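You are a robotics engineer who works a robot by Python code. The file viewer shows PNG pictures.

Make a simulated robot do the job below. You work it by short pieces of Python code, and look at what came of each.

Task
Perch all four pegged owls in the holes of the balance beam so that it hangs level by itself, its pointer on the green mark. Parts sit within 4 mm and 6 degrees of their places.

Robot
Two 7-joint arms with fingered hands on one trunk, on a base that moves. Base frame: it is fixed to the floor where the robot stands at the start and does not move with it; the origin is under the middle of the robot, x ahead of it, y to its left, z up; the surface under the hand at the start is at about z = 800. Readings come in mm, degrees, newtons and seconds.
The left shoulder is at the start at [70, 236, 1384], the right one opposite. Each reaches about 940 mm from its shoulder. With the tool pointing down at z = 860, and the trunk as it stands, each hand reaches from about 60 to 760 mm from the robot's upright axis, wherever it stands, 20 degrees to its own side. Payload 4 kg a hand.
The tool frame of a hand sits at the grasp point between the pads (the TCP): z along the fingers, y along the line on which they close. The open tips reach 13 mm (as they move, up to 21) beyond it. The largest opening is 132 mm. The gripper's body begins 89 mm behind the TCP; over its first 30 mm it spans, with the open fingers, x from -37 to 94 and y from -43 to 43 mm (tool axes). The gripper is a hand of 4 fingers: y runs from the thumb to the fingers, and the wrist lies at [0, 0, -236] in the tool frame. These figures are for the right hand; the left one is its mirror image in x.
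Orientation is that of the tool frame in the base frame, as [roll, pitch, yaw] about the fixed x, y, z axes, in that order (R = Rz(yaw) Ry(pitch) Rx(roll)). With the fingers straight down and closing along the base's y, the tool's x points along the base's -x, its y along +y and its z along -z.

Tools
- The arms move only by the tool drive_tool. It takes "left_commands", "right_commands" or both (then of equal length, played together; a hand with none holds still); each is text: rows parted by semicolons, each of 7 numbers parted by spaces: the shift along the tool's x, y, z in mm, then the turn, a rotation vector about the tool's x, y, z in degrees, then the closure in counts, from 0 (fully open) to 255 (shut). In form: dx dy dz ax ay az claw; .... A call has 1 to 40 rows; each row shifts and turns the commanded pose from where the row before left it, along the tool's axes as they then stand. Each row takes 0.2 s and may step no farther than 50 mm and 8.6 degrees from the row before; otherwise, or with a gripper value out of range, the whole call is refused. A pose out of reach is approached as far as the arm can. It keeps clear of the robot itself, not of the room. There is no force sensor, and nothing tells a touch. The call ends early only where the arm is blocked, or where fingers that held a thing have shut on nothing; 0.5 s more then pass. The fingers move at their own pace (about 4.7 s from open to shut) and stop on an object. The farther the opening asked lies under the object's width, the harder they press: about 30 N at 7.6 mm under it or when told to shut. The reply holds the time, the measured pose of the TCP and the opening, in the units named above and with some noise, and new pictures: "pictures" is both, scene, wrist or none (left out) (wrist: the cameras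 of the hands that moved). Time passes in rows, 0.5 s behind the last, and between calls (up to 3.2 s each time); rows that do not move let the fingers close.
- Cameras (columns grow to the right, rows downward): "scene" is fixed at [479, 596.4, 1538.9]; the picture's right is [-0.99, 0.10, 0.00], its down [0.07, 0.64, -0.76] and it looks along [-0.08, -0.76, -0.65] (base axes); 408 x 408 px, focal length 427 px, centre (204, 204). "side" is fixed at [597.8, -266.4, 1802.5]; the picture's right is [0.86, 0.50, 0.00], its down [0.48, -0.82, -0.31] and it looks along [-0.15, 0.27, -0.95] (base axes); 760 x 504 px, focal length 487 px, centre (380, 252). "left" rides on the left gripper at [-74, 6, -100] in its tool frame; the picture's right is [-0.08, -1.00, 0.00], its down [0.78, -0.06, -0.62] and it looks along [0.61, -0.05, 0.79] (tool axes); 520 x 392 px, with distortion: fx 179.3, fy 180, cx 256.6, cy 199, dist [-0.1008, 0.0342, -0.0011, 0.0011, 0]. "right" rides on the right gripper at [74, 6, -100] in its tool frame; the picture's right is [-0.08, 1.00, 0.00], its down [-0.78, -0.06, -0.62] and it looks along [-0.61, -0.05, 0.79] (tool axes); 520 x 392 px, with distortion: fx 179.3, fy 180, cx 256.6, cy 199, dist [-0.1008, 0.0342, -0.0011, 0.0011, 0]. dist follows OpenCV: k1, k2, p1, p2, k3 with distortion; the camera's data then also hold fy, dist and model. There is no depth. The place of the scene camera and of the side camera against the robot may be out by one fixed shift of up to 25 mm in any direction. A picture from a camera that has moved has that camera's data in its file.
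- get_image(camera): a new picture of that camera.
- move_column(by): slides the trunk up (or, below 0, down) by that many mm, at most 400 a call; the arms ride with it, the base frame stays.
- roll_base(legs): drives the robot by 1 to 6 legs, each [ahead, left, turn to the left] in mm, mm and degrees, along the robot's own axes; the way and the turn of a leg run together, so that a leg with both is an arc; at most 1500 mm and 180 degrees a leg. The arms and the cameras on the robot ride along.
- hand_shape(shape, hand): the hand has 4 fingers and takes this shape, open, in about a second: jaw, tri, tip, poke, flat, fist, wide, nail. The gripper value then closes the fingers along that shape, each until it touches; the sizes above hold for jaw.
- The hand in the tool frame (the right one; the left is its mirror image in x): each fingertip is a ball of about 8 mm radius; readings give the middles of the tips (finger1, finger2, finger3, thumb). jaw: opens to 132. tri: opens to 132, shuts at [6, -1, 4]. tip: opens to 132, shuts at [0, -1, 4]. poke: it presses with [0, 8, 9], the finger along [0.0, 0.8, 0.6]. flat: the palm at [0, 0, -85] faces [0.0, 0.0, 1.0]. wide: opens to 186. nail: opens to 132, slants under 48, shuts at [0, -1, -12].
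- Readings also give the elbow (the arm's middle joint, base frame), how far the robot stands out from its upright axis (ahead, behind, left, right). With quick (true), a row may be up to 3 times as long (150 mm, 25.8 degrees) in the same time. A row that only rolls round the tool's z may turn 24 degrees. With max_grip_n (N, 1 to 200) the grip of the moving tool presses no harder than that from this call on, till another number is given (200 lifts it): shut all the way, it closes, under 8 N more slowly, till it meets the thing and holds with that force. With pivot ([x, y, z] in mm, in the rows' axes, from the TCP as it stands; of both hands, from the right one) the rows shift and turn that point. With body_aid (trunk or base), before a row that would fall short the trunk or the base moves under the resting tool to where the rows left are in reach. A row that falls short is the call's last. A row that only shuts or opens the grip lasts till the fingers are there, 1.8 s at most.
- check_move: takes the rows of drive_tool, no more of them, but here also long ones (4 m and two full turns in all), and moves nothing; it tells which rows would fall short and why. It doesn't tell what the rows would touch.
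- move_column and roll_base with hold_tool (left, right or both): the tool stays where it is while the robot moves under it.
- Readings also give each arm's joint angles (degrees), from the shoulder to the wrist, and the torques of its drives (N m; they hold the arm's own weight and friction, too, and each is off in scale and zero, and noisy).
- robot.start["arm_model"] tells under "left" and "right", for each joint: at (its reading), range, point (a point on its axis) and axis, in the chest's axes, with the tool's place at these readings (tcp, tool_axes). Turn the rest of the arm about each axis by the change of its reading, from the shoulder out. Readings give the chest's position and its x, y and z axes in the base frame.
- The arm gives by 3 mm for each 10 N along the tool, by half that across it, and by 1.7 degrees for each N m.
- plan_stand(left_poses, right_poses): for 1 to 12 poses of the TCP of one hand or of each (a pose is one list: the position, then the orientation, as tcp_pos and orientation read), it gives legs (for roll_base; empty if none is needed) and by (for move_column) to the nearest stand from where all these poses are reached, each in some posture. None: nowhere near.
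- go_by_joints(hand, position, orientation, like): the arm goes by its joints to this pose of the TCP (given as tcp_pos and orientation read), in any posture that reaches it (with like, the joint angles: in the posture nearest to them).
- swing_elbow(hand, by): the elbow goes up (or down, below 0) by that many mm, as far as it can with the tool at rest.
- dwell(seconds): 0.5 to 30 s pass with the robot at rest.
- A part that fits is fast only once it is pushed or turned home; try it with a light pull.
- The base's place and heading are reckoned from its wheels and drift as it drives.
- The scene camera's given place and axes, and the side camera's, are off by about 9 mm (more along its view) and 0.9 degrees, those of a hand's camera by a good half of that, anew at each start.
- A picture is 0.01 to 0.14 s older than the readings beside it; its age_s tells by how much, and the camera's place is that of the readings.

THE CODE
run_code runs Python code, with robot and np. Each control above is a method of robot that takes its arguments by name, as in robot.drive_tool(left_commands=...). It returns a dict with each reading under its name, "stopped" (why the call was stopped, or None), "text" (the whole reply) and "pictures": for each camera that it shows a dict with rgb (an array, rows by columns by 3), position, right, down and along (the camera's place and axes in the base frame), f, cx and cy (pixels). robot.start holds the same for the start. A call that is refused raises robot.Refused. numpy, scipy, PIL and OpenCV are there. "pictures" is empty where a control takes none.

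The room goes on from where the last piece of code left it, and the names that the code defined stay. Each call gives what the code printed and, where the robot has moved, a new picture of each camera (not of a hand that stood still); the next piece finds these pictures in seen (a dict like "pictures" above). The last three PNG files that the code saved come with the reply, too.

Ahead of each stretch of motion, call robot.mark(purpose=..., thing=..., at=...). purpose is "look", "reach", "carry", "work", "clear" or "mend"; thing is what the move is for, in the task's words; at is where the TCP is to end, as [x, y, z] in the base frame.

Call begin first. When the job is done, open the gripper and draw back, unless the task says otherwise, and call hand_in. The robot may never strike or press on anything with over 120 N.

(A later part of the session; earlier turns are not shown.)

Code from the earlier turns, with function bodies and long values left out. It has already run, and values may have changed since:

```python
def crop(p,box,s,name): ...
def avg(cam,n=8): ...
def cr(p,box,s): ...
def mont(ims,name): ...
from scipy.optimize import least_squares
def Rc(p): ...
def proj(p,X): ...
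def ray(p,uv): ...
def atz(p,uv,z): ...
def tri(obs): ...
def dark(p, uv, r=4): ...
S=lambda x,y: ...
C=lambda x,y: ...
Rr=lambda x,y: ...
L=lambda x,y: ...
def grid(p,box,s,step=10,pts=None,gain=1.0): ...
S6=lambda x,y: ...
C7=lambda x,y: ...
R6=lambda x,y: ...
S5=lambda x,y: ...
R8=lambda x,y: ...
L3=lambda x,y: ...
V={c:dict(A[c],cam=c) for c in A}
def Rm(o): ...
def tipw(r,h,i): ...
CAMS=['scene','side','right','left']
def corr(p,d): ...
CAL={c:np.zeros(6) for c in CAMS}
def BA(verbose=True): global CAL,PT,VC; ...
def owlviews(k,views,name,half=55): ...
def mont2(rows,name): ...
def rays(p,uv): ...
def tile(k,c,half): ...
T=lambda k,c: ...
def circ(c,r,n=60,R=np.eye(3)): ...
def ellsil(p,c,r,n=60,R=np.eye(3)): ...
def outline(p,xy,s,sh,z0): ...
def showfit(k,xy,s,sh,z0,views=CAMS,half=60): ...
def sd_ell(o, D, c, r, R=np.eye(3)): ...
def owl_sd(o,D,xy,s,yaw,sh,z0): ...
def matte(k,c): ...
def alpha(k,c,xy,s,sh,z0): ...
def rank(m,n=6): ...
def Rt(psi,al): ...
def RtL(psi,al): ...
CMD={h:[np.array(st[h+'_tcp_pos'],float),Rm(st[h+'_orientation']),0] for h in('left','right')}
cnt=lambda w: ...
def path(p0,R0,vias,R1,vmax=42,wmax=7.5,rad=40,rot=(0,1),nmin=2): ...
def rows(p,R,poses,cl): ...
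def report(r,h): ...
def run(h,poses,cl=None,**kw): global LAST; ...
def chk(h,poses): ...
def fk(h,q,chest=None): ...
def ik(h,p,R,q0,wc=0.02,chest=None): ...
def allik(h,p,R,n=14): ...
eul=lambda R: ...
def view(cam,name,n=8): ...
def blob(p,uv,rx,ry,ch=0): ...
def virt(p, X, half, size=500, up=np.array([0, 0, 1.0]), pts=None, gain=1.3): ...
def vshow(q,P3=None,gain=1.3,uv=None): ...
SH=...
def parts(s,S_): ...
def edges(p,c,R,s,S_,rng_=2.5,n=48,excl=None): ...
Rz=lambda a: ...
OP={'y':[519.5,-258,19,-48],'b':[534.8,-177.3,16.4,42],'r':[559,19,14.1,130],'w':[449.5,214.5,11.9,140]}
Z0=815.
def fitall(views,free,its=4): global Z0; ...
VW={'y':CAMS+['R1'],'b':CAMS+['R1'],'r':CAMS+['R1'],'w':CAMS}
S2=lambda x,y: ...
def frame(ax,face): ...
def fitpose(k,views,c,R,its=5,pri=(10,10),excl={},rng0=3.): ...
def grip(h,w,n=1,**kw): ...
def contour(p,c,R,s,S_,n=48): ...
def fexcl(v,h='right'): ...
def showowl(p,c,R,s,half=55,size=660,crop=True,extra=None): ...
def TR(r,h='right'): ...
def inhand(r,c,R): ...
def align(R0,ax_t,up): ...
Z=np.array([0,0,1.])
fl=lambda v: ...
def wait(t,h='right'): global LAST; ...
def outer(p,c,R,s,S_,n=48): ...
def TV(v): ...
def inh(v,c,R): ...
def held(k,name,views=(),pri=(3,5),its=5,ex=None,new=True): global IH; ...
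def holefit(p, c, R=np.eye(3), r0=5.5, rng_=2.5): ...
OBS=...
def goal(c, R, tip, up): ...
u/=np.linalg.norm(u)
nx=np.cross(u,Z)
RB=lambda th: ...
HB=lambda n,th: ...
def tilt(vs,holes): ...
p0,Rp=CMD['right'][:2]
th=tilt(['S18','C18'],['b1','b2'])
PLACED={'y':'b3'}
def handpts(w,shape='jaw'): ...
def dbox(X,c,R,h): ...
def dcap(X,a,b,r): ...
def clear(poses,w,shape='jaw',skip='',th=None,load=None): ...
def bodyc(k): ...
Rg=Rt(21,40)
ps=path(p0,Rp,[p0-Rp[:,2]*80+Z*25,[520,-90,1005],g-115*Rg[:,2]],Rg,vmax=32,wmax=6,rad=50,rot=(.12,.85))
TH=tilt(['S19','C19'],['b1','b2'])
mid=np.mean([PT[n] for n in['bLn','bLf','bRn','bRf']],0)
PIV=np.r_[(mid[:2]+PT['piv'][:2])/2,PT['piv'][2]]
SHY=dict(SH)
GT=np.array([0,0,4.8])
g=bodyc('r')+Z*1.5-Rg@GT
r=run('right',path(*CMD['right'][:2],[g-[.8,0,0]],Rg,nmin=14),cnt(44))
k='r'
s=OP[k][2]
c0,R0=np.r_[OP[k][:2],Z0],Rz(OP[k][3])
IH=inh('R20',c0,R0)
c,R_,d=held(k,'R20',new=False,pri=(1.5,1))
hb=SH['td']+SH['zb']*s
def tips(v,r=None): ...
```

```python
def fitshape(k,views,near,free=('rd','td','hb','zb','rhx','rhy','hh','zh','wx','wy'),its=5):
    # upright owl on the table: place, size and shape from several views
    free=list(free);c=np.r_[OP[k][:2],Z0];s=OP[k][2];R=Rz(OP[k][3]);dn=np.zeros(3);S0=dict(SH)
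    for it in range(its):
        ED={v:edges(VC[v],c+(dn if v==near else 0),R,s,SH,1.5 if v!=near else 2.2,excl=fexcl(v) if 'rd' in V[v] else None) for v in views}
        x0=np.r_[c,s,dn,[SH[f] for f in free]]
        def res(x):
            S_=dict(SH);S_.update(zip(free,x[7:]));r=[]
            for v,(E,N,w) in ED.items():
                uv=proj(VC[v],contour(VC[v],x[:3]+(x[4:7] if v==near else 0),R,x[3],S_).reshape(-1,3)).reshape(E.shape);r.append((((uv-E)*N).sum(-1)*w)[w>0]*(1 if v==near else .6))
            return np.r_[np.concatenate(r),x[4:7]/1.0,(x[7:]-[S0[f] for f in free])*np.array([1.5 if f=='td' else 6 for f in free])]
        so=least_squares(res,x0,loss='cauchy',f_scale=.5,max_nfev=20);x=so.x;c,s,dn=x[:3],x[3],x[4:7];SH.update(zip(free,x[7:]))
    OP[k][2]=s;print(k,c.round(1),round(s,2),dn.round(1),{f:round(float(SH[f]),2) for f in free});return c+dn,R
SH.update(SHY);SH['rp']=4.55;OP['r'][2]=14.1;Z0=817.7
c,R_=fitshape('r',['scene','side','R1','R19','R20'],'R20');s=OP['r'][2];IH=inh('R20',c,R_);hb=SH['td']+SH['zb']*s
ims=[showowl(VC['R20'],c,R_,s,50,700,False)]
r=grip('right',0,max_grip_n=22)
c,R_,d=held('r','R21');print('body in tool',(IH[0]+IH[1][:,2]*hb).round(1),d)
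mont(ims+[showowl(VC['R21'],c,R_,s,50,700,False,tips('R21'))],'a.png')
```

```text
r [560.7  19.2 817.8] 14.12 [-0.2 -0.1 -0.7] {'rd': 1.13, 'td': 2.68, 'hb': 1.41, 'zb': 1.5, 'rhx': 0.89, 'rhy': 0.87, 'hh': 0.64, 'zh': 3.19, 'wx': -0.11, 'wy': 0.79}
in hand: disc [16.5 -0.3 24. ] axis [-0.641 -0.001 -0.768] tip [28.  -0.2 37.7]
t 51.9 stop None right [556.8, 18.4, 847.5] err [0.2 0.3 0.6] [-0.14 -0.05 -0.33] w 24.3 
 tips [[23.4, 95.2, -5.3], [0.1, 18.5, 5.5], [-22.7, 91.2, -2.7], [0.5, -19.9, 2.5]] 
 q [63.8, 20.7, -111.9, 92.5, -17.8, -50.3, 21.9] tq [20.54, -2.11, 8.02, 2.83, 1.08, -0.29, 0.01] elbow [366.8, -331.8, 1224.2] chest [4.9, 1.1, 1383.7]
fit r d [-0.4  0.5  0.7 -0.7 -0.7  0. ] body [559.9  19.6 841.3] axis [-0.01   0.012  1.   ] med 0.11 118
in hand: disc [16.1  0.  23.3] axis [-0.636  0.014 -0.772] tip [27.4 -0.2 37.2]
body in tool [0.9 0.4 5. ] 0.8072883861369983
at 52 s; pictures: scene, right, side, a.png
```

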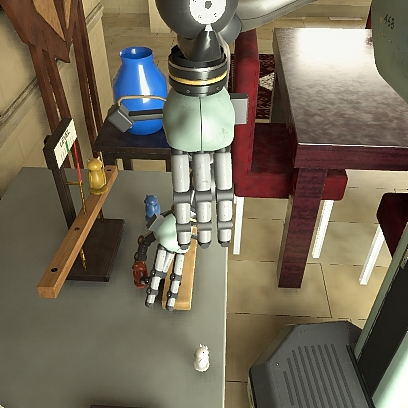

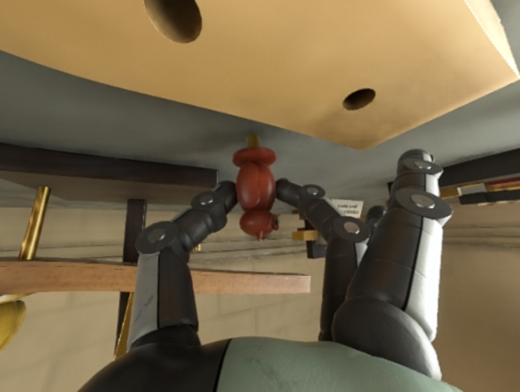

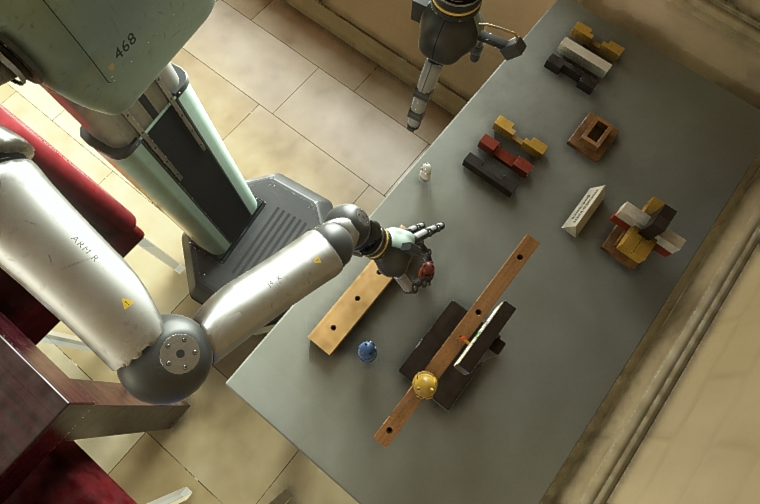

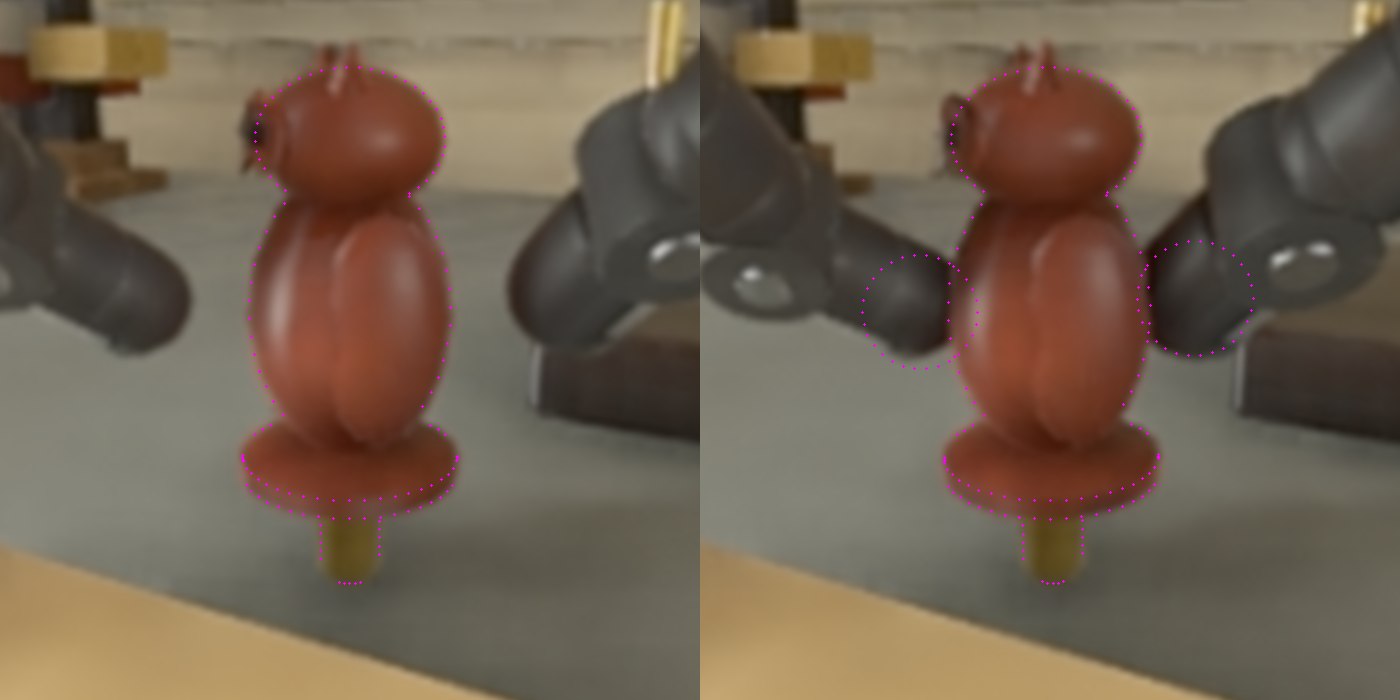

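```python
r=wait(0.8)
UP=RB(TH)@Z;Rp=align(RB(TH)@Rt(-23,40),IH[1][:,2],UP)
robot.mark(purpose='carry',thing='red owl',at=fl(HB('b2',TH)-Rp@IH[0]))
g=CMD['right'][0].copy()
r=run('right',path(*CMD['right'][:2],[g+Z*18],CMD['right'][1],vmax=8))
c,R_,d=held('r','R22');print('body in tool',(IH[0]+IH[1][:,2]*hb).round(1),d)
mont([showowl(VC['R22'],c,R_,s,50,600,False)],'a.png')
Rp=align(RB(TH)@Rt(-23,40),IH[1][:,2],UP);tp=HB('b2',TH)+UP*(SH['L']+16)-Rp@IH[0];print(tp)
ps=path(*CMD['right'][:2],[g+[5,-5,150],tp+[-45,5,22],tp],Rp,vmax=26,wmax=5,rad=55,rot=(.05,.85))
clear(ps,24,'tip','r',load='r');print(len(ps))
```

```text
t 52.7 stop None right [556.8, 18.4, 847.5] err [0.2 0.3 0.6] [-0.14 -0.05 -0.33] w 24.4 
 tips [[23.5, 85.7, -0.7], [0.3, 19.3, 4.1], [-22.1, 86.0, 0.9], [0.5, -19.9, 2.5]] 
 q [63.8, 20.7, -111.9, 92.5, -17.8, -50.3, 21.9] tq [20.2, -1.87, 7.89, 2.7, 1.08, -0.24, -0.03] elbow [366.8, -331.8, 1224.2] chest [4.9, 1.1, 1383.7]
t 54.0 stop None right [557.7, 17.2, 866.2] err [ 1.1 -0.9  1.3] [-0.14 -0.05 -0.23] w 24.4 
 tips [[23.7, 77.1, 3.5], [0.3, 19.3, 4.1], [-22.8, 81.2, 3.2], [0.5, -19.9, 2.5]] 
 q [64.5, 21.9, -109.5, 95.3, -21.4, -51.4, 23.1] tq [20.17, -1.62, 8.36, 3.12, 1.3, -0.31, -0.01] elbow [366.1, -339.0, 1231.1] chest [5.0, 1.1, 1383.7]
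fit r d [ 0.1 -0.  -0.  -0.2  0.3  0. ] body [559.3  19.  859.9] axis [-0.007  0.015  1.   ] med 0.11 122
in hand: disc [16.1 -0.  23.3] axis [-0.64   0.016 -0.768] tip [27.6 -0.3 37.1]
body in tool [0.9 0.3 5. ] 0.11735087609782423
[673.60619944 -35.54012533 997.00989785]
{'rod': 16, 'beam': 16, 'table': 25, 'sign': 34, 'rack': 36, 'lefthand': 46, 'base': 60, 'stops': 61}
14
at 54 s; pictures: scene, right, side, a.png
```

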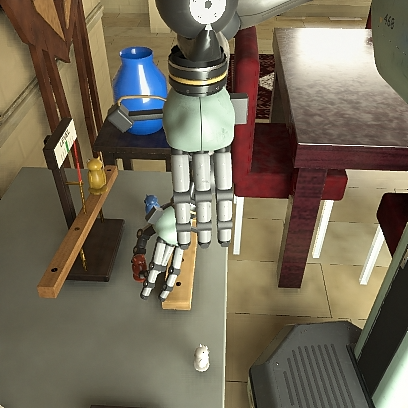

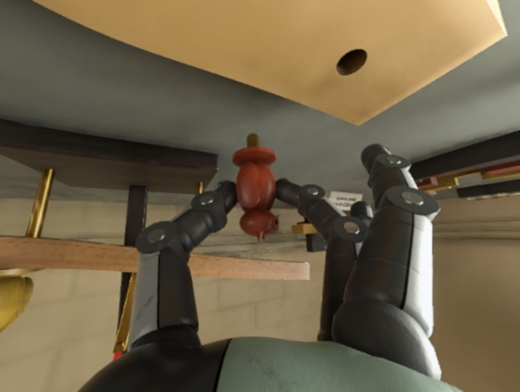

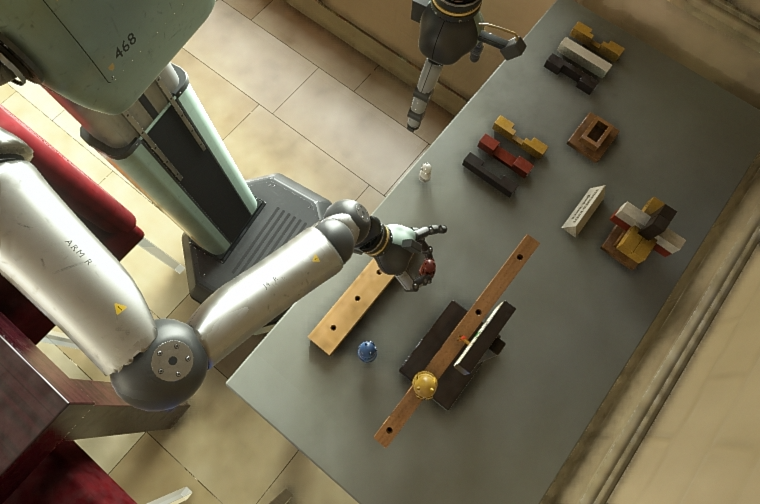

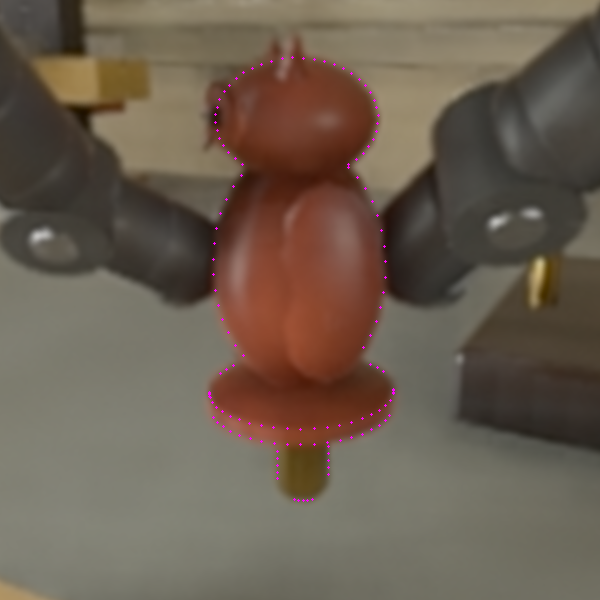

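```python
r=run('right',ps)
def measure(k,n,hole,holes,show=70):
    global TH
    view('side','S%d'%n);view('scene','C%d'%n);c,R_,d=held(k,'R%d'%n);s=OP[k][2]
    th=tilt(['S%d'%n,'C%d'%n],holes) if holes else TH
    h=HB(hole,TH);F0=RB(TH)@np.c_[nx,u,Z];t=c-R_[:,2]*SH['L']
    print('slip',round(d,2),'tip-hole (beam axes)',((t-h)@F0).round(2),'axis',(R_[:,2]@F0).round(3),'arm err',(TV('R%d'%n)[0]-CMD['right'][0]).round(1))
    vs=['S%d'%n,'C%d'%n];c_,R__=fitpose(k,vs,c,R_,4,pri=(3,.3),excl={v:fexcl(v) for v in vs});print('fixed cams',((c_-R__[:,2]*SH['L']-h)@F0).round(2))
    mont([showowl(VC[v+str(n)],c,R_,s,show,600,False,circ(h,5.3,16,RB(TH))) for v in 'RSC'],'a.png')
    return c,R_
c,R_=measure('r',23,'b2',['b1'])
F0=RB(TH)@np.c_[nx,u,Z];hc,hr=holefit(VC['R23'],HB('b2',TH),F0);print((hc-HB('b2',TH))@F0,hr)
```

```text
t 57.4 stop None right [675.5, -35.6, 997.4] err [ 1.9 -0.1  0.4] [ 0.03  0.12 -0.06] w 24.4 
 tips [[23.7, 77.1, 3.5], [0.3, 19.3, 4.1], [-22.8, 81.2, 3.2], [0.5, -19.9, 2.5]] 
 q [80.4, 11.0, -98.5, 80.3, -69.4, -45.6, 91.6] tq [25.69, -1.66, 9.38, 0.47, 0.41, -0.72, 0.04] elbow [408.1, -272.6, 1321.5] chest [6.2, 2.1, 1385.6]
fit r d [-0.3  0.2  0.2 -0.2 -0.1 -0. ] body [677.5 -35.6 992. ] axis [-0.025 -0.152  0.988] med 0.19 117
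in hand: disc [16.3 -0.  23. ] axis [-0.638  0.018 -0.77 ] tip [27.7 -0.3 36.8]
tilt 8.9 [9.07] [ 0.17  0.14  0.16 -0.08]
slip 0.4 tip-hole (beam axes) [ 1.44 -0.22 15.39] axis [-0.003  0.004  1.   ] arm err [ 1.7 -0.4 -0.8]
fit r d [-0.9 -0.7 -0.3 -0.   0.   0. ] body [676.6 -36.3 991.6] axis [-0.025 -0.152  0.988] med 0.4 69
fixed cams [ 0.62 -1.08 15.18]
[ 0.47099791 -0.65752926 -0.        ] 5.295412881180825
at 57 s; pictures: scene, right, side, a.png
```

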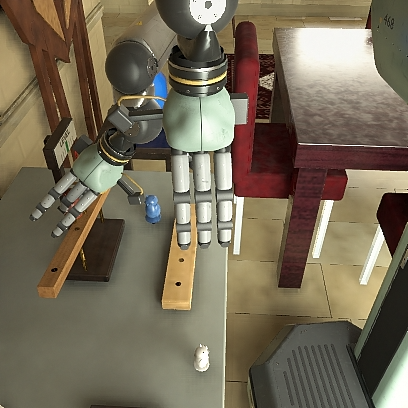

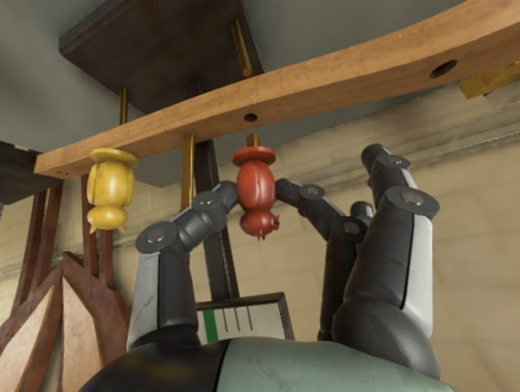

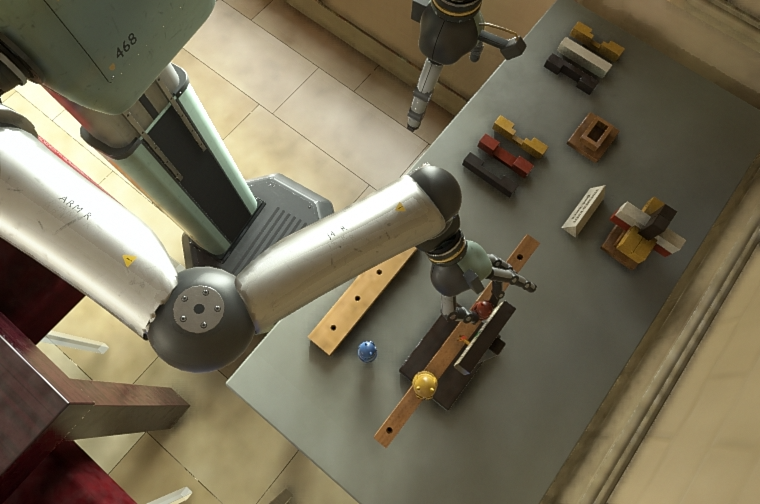

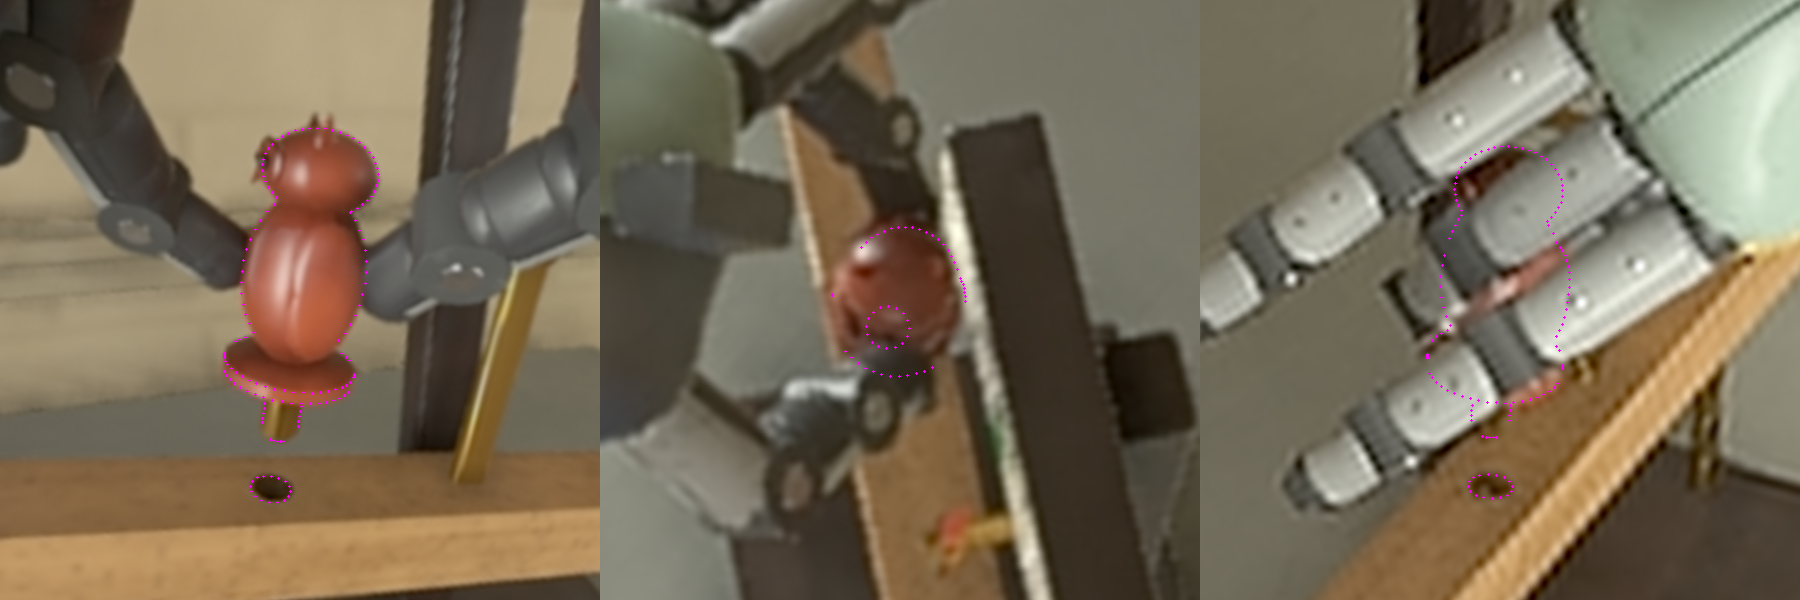

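```python
H2=HB('b2',TH)+F0@[.55,-.55,0]
tp,Rp=goal(c,R_,H2+UP*3,UP)
r=run('right',path(*CMD['right'][:2],[tp],Rp,vmax=5))
c,R_=measure('r',24,'b2',['b1'],50);print(((c-R_[:,2]*SH['L']-H2)@F0).round(2))
q=virt(VC['R24'],H2,18,700,up=UP);mont([vshow(q,np.r_[circ(H2,5.3,24,F0),circ(c-R_[:,2]*SH['L'],3.3,12,R_)],1.6)],'b.png')
```

```text
t 58.7 stop None right [673.8, -34.0, 984.6] err [ 0.7 -0.  -0.1] [ 0.06 -0.15 -0.14] w 24.4 
 tips [[23.7, 77.1, 3.5], [0.3, 19.3, 4.1], [-22.8, 81.2, 3.2], [0.5, -19.9, 2.5]] 
 q [79.3, 11.0, -99.2, 79.7, -67.2, -46.0, 90.6] tq [25.63, -2.03, 9.11, 0.89, 0.42, -0.87, 0.05] elbow [409.0, -271.2, 1315.1] chest [6.3, 2.2, 1385.6]
fit r d [-0.  -0.  -0.   0.3  0.4  0.1] body [676.  -34.  979.1] axis [-0.018 -0.164  0.986] med 0.2 115
in hand: disc [16.5  0.  22.8] axis [-0.644  0.016 -0.765] tip [28.  -0.2 36.5]
tilt 8.8 [9.07] [ 0.15  0.13  0.15 -0.08]
slip 0.22 tip-hole (beam axes) [-0.61 -0.48  2.49] axis [ 0.006 -0.007  1.   ] arm err [ 0.8 -0.3 -1.4]
fit r d [ 1.9  0.7 -0.3  0.   0.   0. ] body [677.9 -33.4 978.9] axis [-0.017 -0.164  0.986] med 0.28 67
fixed cams [1.13 0.42 2.07]
[-1.16  0.07  2.49]
at 59 s; pictures: scene, right, side, a.png, b.png
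```

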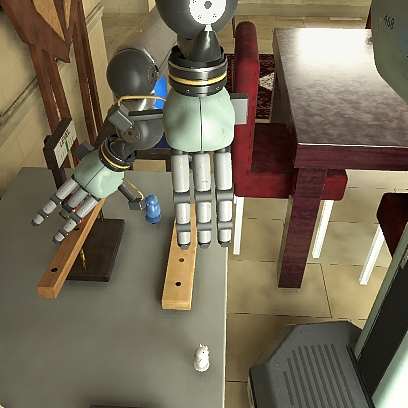

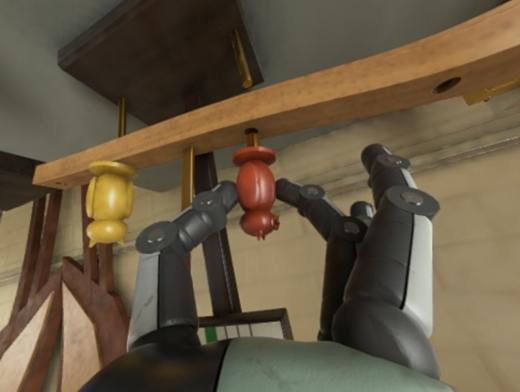

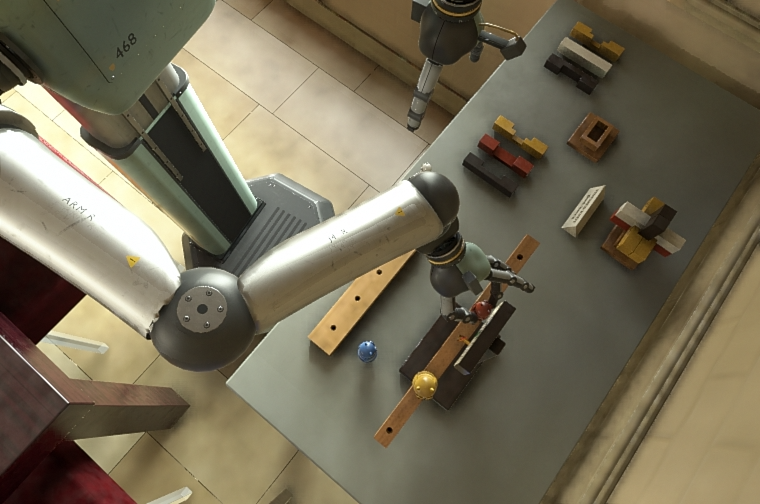

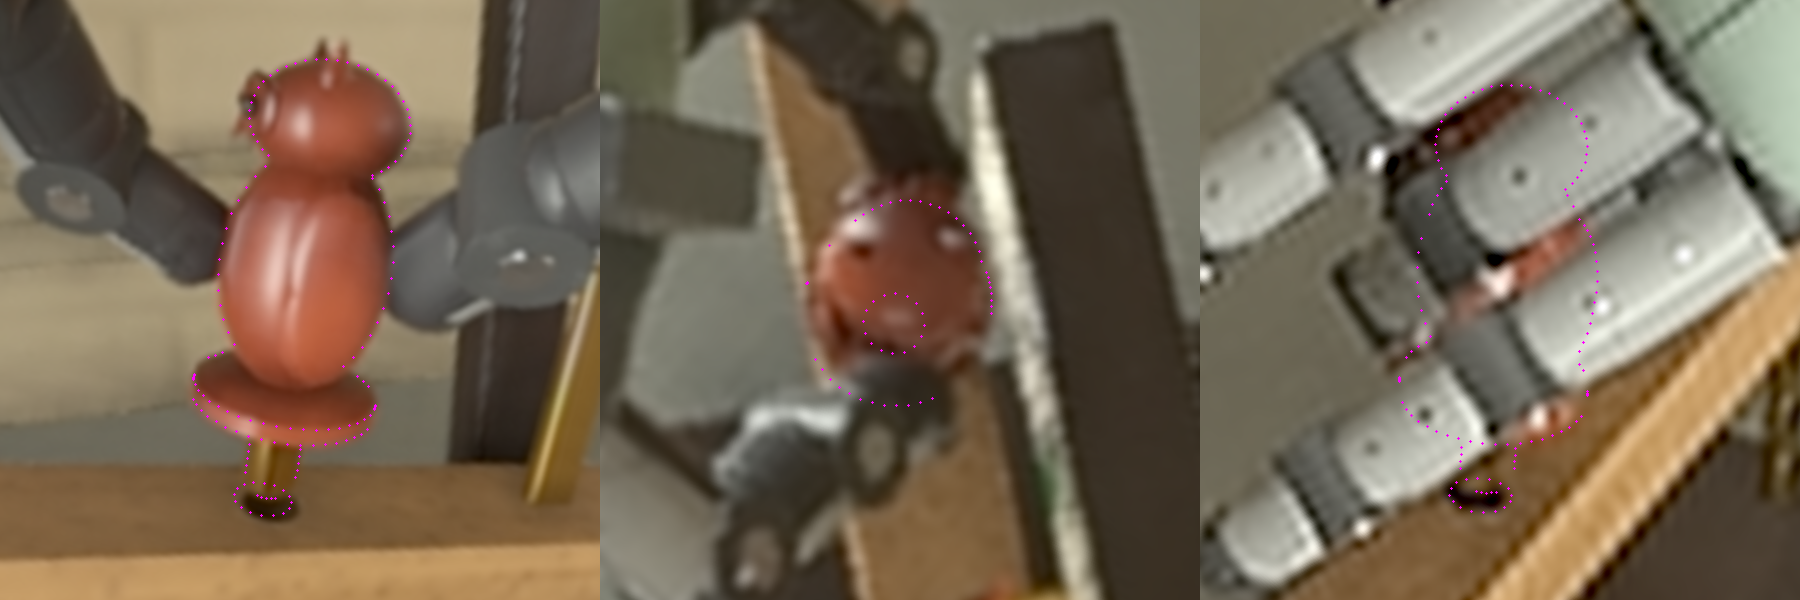

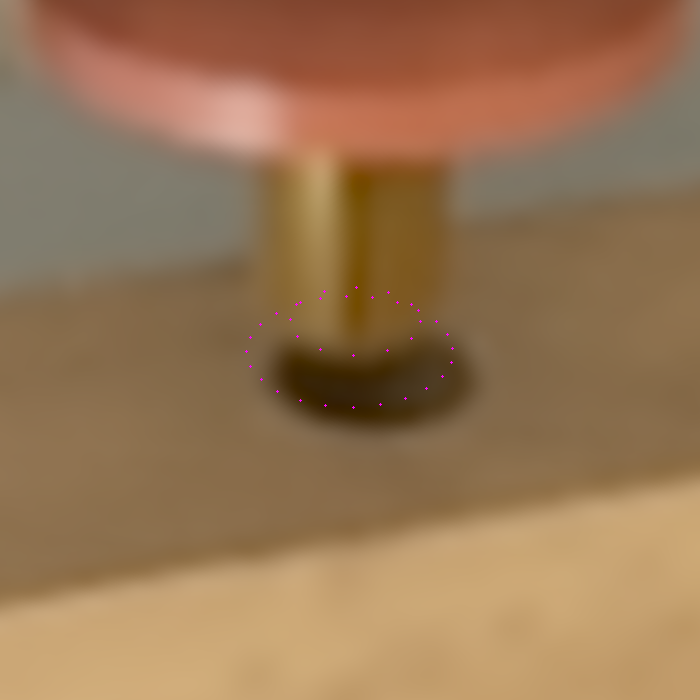

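```python
p0=CMD['right'][0];d_=F0@[.25,-.7,0]
r=run('right',path(p0,CMD['right'][1],[p0+d_-UP*1.5,p0+d_-UP*19.3],CMD['right'][1],vmax=4,rad=1))
c,R_=measure('r',25,'b2',['b1'],50)
```

```text
t 60.6 stop None right [675.4, -31.3, 965.3] err [ 1.8  0.4 -0.2] [ 0.06 -0.15 -0.14] w 24.4 
 tips [[23.7, 77.1, 3.5], [0.3, 19.3, 4.1], [-22.8, 81.2, 3.2], [0.5, -19.9, 2.5]] 
 q [77.7, 10.2, -100.4, 77.5, -63.9, -46.6, 88.5] tq [24.9, -2.23, 8.6, 1.07, 0.55, -0.71, -0.04] elbow [410.4, -266.8, 1305.7] chest [6.3, 2.0, 1385.6]
fit r d [ 0.2 -0.  -0.1 -0.2 -0.6 -0.1] body [675.5 -31.  960.8] axis [-0.03  -0.16   0.987] med 0.21 108
in hand: disc [16.1  0.1 23.2] axis [-0.636  0.015 -0.772] tip [27.5 -0.2 37. ]
tilt 8.6 [9.07] [ 0.16  0.13  0.15 -0.07]
slip 0.46 tip-hole (beam axes) [ -1.03  -0.64 -16.11] axis [-0.006 -0.004  1.   ] arm err [-0.5  0.4 -0.5]
fit r d [ 0.4 -0.1 -1.9 -0.  -0.  -0. ] body [675.9 -31.2 958.9] axis [-0.03  -0.16   0.987] med 0.35 65
fixed cams [ -0.63  -1.01 -17.95]
at 61 s; pictures: scene, right, side, a.png
```

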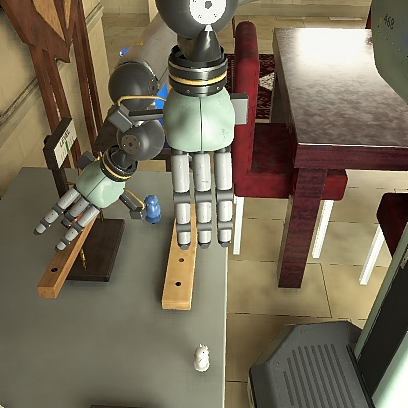

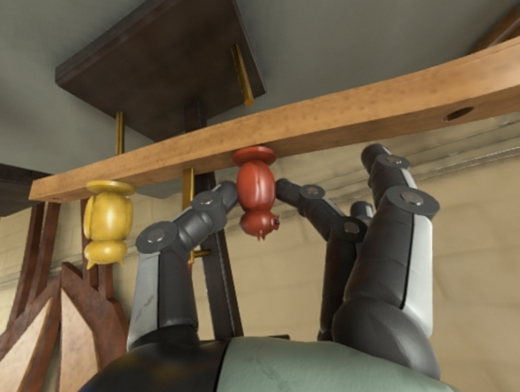

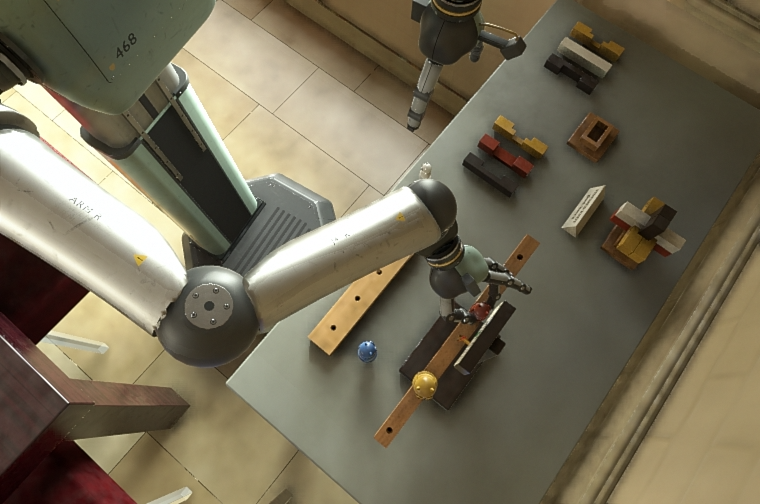

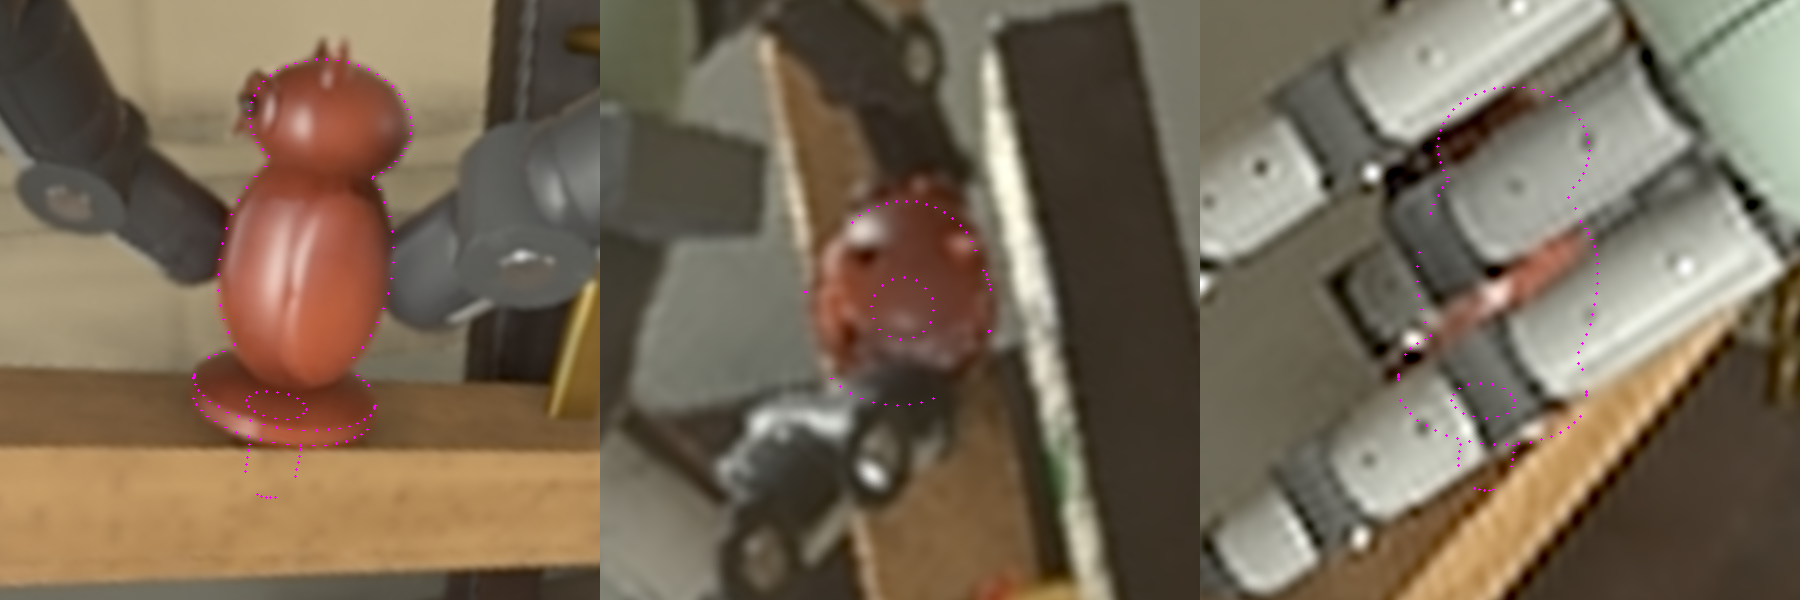

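```python
p0,Rp=CMD['right'][:2]
robot.mark(purpose='clear',thing='red owl',at=fl(p0-Rp[:,2]*45))
r=grip('right',46)
PLACED['r']='b2';SHR=dict(SH)
view('side','S26');view('scene','C26');view('right','R26');th=tilt(['S26','C26'],['b1'])
c,R_=fitpose('r',['R26'],c-UP*1.5,R_,4,pri=(1,2),excl={'R26':fexcl('R26')});print((c-HB('b2',th))@F0,R_[:,2]@F0)
mont([showowl(VC['R26'],c,R_,s,50,600,False)],'a.png')
OP['w'][2]=11.9;SH['td']=2.5
cw,Rw=fitshape('w',CAMS+['R19'],'R19',free=('rd','td','zb','zh'));OP['w'][:2]=cw[:2]
Rg=Rt(45,40);g=bodyc('w')+Z*1.0-Rg@GT;print(g)
ps=path(p0,Rp,[p0-Rp[:,2]*25-nx*35,[555,10,965],g-75*Rg[:,2]+[15,-15,0],g-32*Rg[:,2]],Rg,vmax=30,wmax=5.5,rad=45,rot=(.08,.72))
clear(ps,44,'tip');print(len(ps))
Rb=RB(TH)@Rt(35,40);e=HB('b4',TH)+UP*22-Rb@GT
chk('right',ps+[(g,Rg),(g+Z*60,Rg),(np.array([520,50,975]),Rg),(np.array([570,-250,990]),Rb),(e+UP*40,Rb),(e,Rb)])
for psi in(10,25,35,45):
    Rb=RB(TH)@Rt(psi,40);e=HB('b4',TH)+UP*22-Rb@GT;print(psi);clear([(e+UP*h,Rb) for h in(0,20,40,60)],42,'tip','w')
```

```text
t 62.2 stop None right [675.3, -31.4, 965.6] err [1.7 0.3 0.1] [ 0.06 -0.15 -0.14] w 46.9 
 tips [[23.7, 101.5, -11.1], [-0.1, 31.1, 4.9], [-23.6, 100.5, -10.4], [0.0, -32.5, 2.6]] 
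 q [77.7, 10.2, -100.4, 77.5, -63.9, -46.6, 88.5] tq [24.62, -2.32, 8.5, 0.47, 0.53, -0.63, -0.01] elbow [409.0, -267.0, 1304.8] chest [6.1, 2.0, 1385.6]
tilt 9.5 [9.01] [ 0.14  0.01  0.2  -0.02]
fit r d [ 0.2  0.1 -0.1 -0.2  0.6  0.1] body [675.8 -30.8 959.2] axis [-0.019 -0.156  0.988] med 0.12 121
[-1.17242844 -0.64074937  0.2753556 ] [0.00400555 0.00118166 0.99999128]
w [451.2 213.9 817.9] 12.05 [ 1.1 -0.2 -0.2] {'rd': 1.12, 'td': 2.3, 'zb': 1.49, 'zh': 3.17}
[450.04192499 211.44754812 842.682766  ]
{'r': 4, 'w': 15, 'rod': 16, 'beam': 20, 'sign': 40, 'lefthand': 50, 'table': 52, 'rack': 70}
22
every row is in reach
right fingertips at the last pose, as now bent (base frame): [[559.0, -213.0, 924.0], [623.0, -255.0, 920.0], [588.0, -199.0, 956.0], [658.0, -307.0, 914.0]]
10
{'y': -5, 'beam': 14, 'b': 51, 'stops': 65, 'sign': 67}
25
{'beam': 14, 'y': 21, 'b': 38}
35
{'beam': 15, 'b': 37, 'y': 38}
45
{'beam': 16, 'b': 42, 'y': 54}
at 62 s; pictures: scene, right, side, a.png
```

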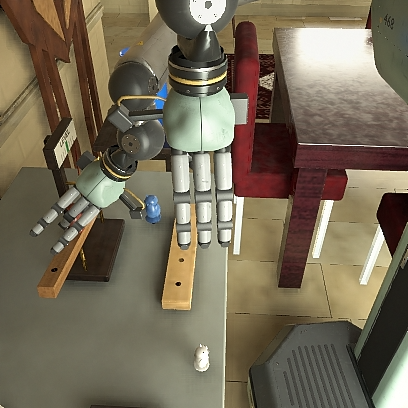

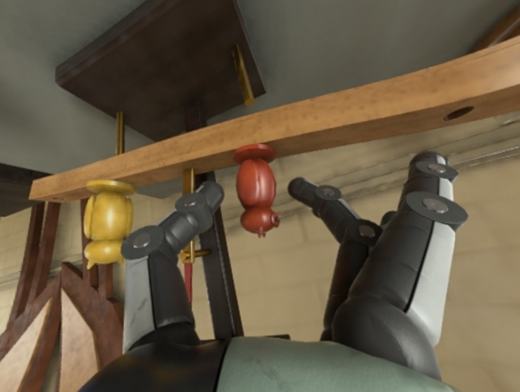

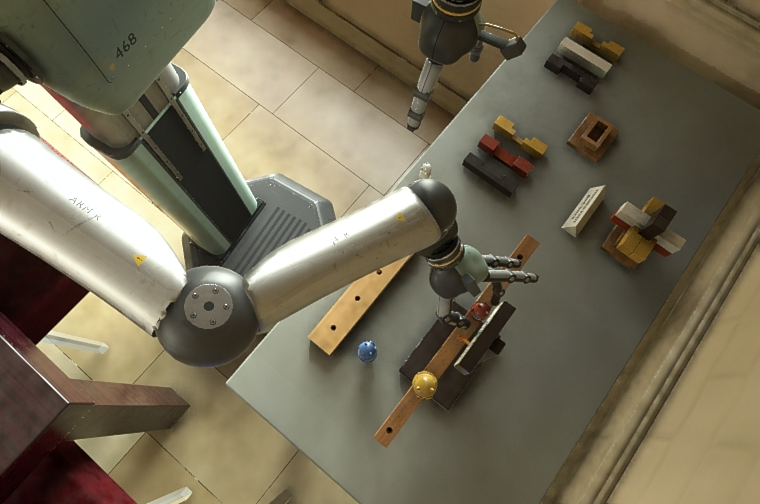

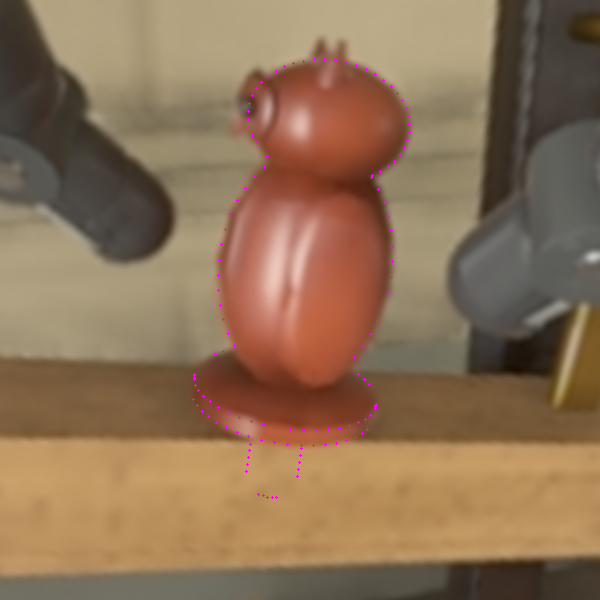

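```python
ft=lambda R:R[:,2]*np.sin(np.radians(40))-R[:,0]*np.cos(np.radians(40))
ps=path(p0,Rp,[p0-Rp[:,2]*15-ft(Rp)*42,[555,0,962],g-75*Rg[:,2]+[12,-18,0],g-32*Rg[:,2]],Rg,vmax=30,wmax=5.5,rad=45,rot=(.09,.72))
clear(ps,46,'tip')
robot.mark(purpose='reach',thing='white owl',at=fl(g))
r=run('right',ps)
view('right','R27');view('side','S27');view('scene','C27')
c,R_=fitshape('w',CAMS+['R19','R27'],'R27');s=OP['w'][2];hb=SH['td']+SH['zb']*s;IH=inh('R27',c,R_);print('body in tool',(IH[0]+IH[1][:,2]*hb).round(1),TV('R27')[0]-CMD['right'][0])
mont([showowl(VC['R27'],c,R_,s,50,800,False,tips('R27'))],'a.png')
```

```text
{'r': 6, 'w': 16, 'rod': 16, 'beam': 19, 'sign': 40, 'lefthand': 41, 'table': 52, 'rack': 70}
t 67.1 stop None right [437.9, 197.5, 868.5] err [2.4 0.6 1.3] [-0.05 -0.05 -0.26] w 47.1 
 tips [[23.7, 101.5, -11.1], [-0.1, 31.1, 4.9], [-23.4, 103.2, -13.1], [-0.6, -33.4, 3.1]] 
 q [75.0, -5.9, -127.3, 92.3, -21.7, -45.2, 35.5] tq [18.47, -4.54, 7.84, 1.19, 1.16, -0.35, -0.05] elbow [397.5, -176.4, 1278.6] chest [5.7, 0.6, 1384.9]
w [451.9 213.3 818. ] 12.02 [-1.5 -0.   0.4] {'rd': 1.12, 'td': 2.27, 'hb': 1.47, 'zb': 1.52, 'rhx': 0.92, 'rhy': 0.98, 'hh': 0.68, 'zh': 3.12, 'wx': -0.12, 'wy': 0.69}
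in hand: disc [15.2  1.8 51.3] axis [-0.642  0.001 -0.767] tip [26.7  1.7 65. ]
body in tool [ 2.1  1.8 35.6] [1.1616076  0.14382376 0.34890319]
at 67 s; pictures: scene, right, side, a.png
```

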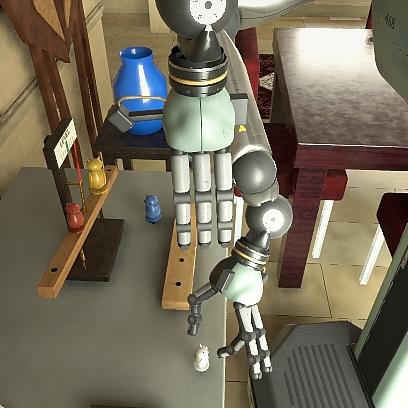

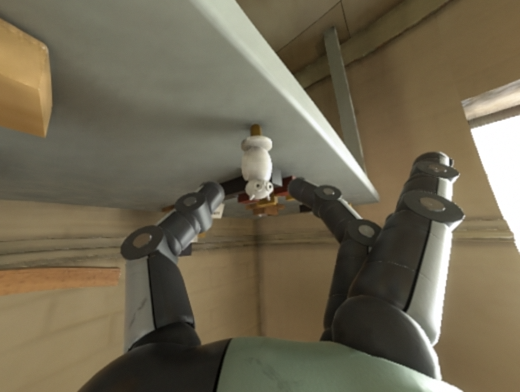

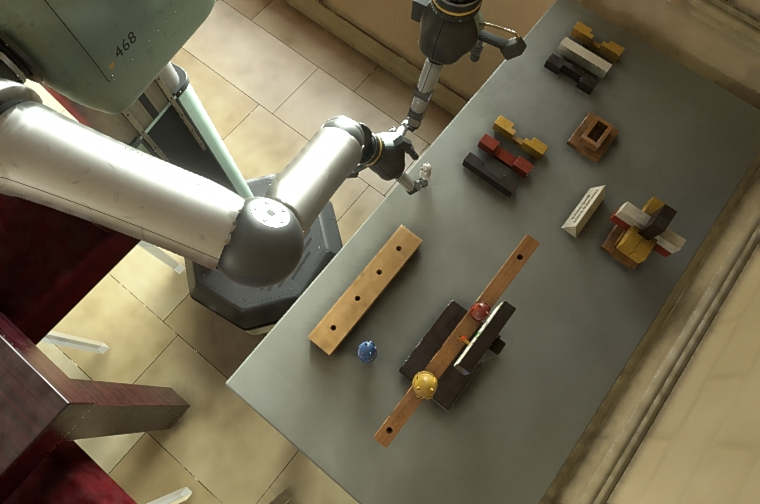

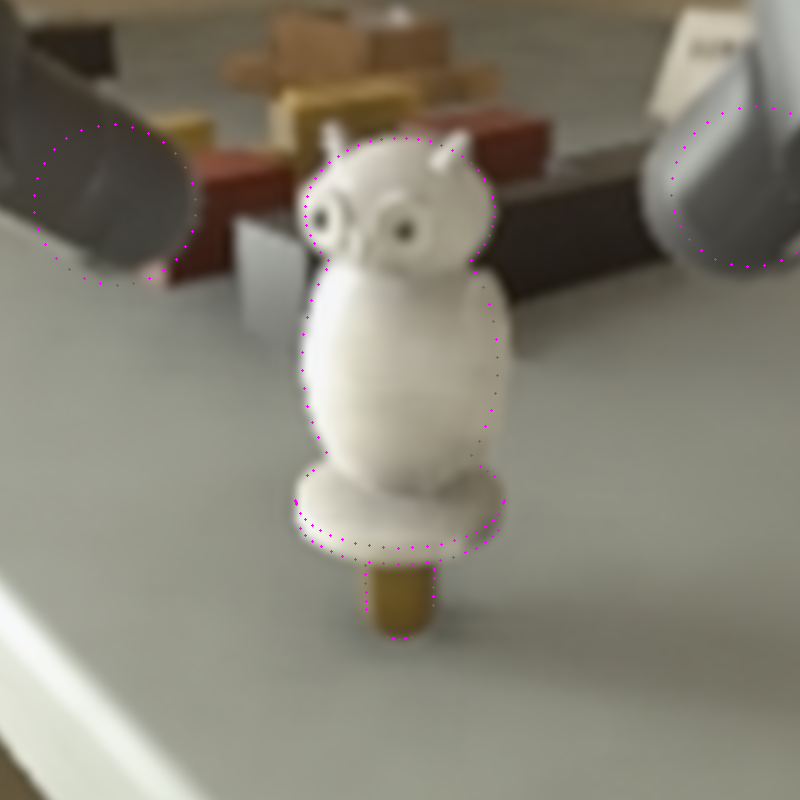

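```python
OP['w'][3]=200;SH.update(SHR);SH['td']=2.4;SH['rp']=4.5
c,R_=fitshape('w',CAMS+['R19','R27'],'R27');s=OP['w'][2];hb=SH['td']+SH['zb']*s;IH=inh('R27',c,R_);bt=IH[0]+IH[1][:,2]*hb;print('body in tool',bt.round(1))
g=CMD['right'][0]+Rg@(bt-[.7,0,5.0]);print(g)
r=run('right',path(*CMD['right'][:2],[g],Rg,vmax=10),cnt(40))
view('right','R28');view('side','S28');view('scene','C28');IH=(IH[0]-(bt-[.7,0,5.0]),IH[1])
c,R_,d=held('w','R28',new=False,pri=(1.5,.3));print('body in tool',(IH[0]+IH[1][:,2]*hb).round(1),TV('R28')[0]-CMD['right'][0])
mont([showowl(VC['R28'],c,R_,s,45,800,False),showowl(VC['C28'],c,R_,s,50,500,False,tips('R28')*0+c)],'a.png')
```

```text
w [451.9 213.4 818. ] 12.06 [-1.4 -0.2  0.4] {'rd': 1.12, 'td': 2.57, 'hb': 1.42, 'zb': 1.47, 'rhx': 0.94, 'rhy': 0.9, 'hh': 0.68, 'zh': 3.09, 'wx': -0.17, 'wy': 0.77}
in hand: disc [15.2  1.7 51.3] axis [-0.642  0.001 -0.767] tip [26.7  1.7 65.1]
body in tool [ 2.2  1.7 35.7]
[447.4429242  211.28238291 842.67614161]
t 68.9 stop None right [448.6, 210.9, 843.6] err [ 1.2 -0.4  0.9] [ 0.   0.  -0.2] w 39.0 
 tips [[23.0, 103.0, -12.1], [-0.6, 28.0, 4.9], [-22.9, 100.4, -10.8], [0.2, -29.9, 4.5]] 
 q [70.4, -7.0, -126.5, 84.8, -18.8, -42.7, 29.6] tq [19.59, -4.7, 7.96, 1.82, 1.21, -0.36, -0.03] elbow [386.4, -167.7, 1250.3] chest [3.9, 1.3, 1384.2]
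fit w d [ 0.4 -0.1  0.4 -0.1 -0.1 -0. ] body [452.8 213.4 838.2] axis [0.001 0.004 1.   ] med 0.2 141
in hand: disc [13.4 -0.4 20.4] axis [-0.643  0.004 -0.766] tip [24.9 -0.5 34.1]
body in tool [ 0.3 -0.3  4.8] [ 3.14672019  0.31382698 -0.61613626]
at 69 s; pictures: scene, right, side, a.png
```

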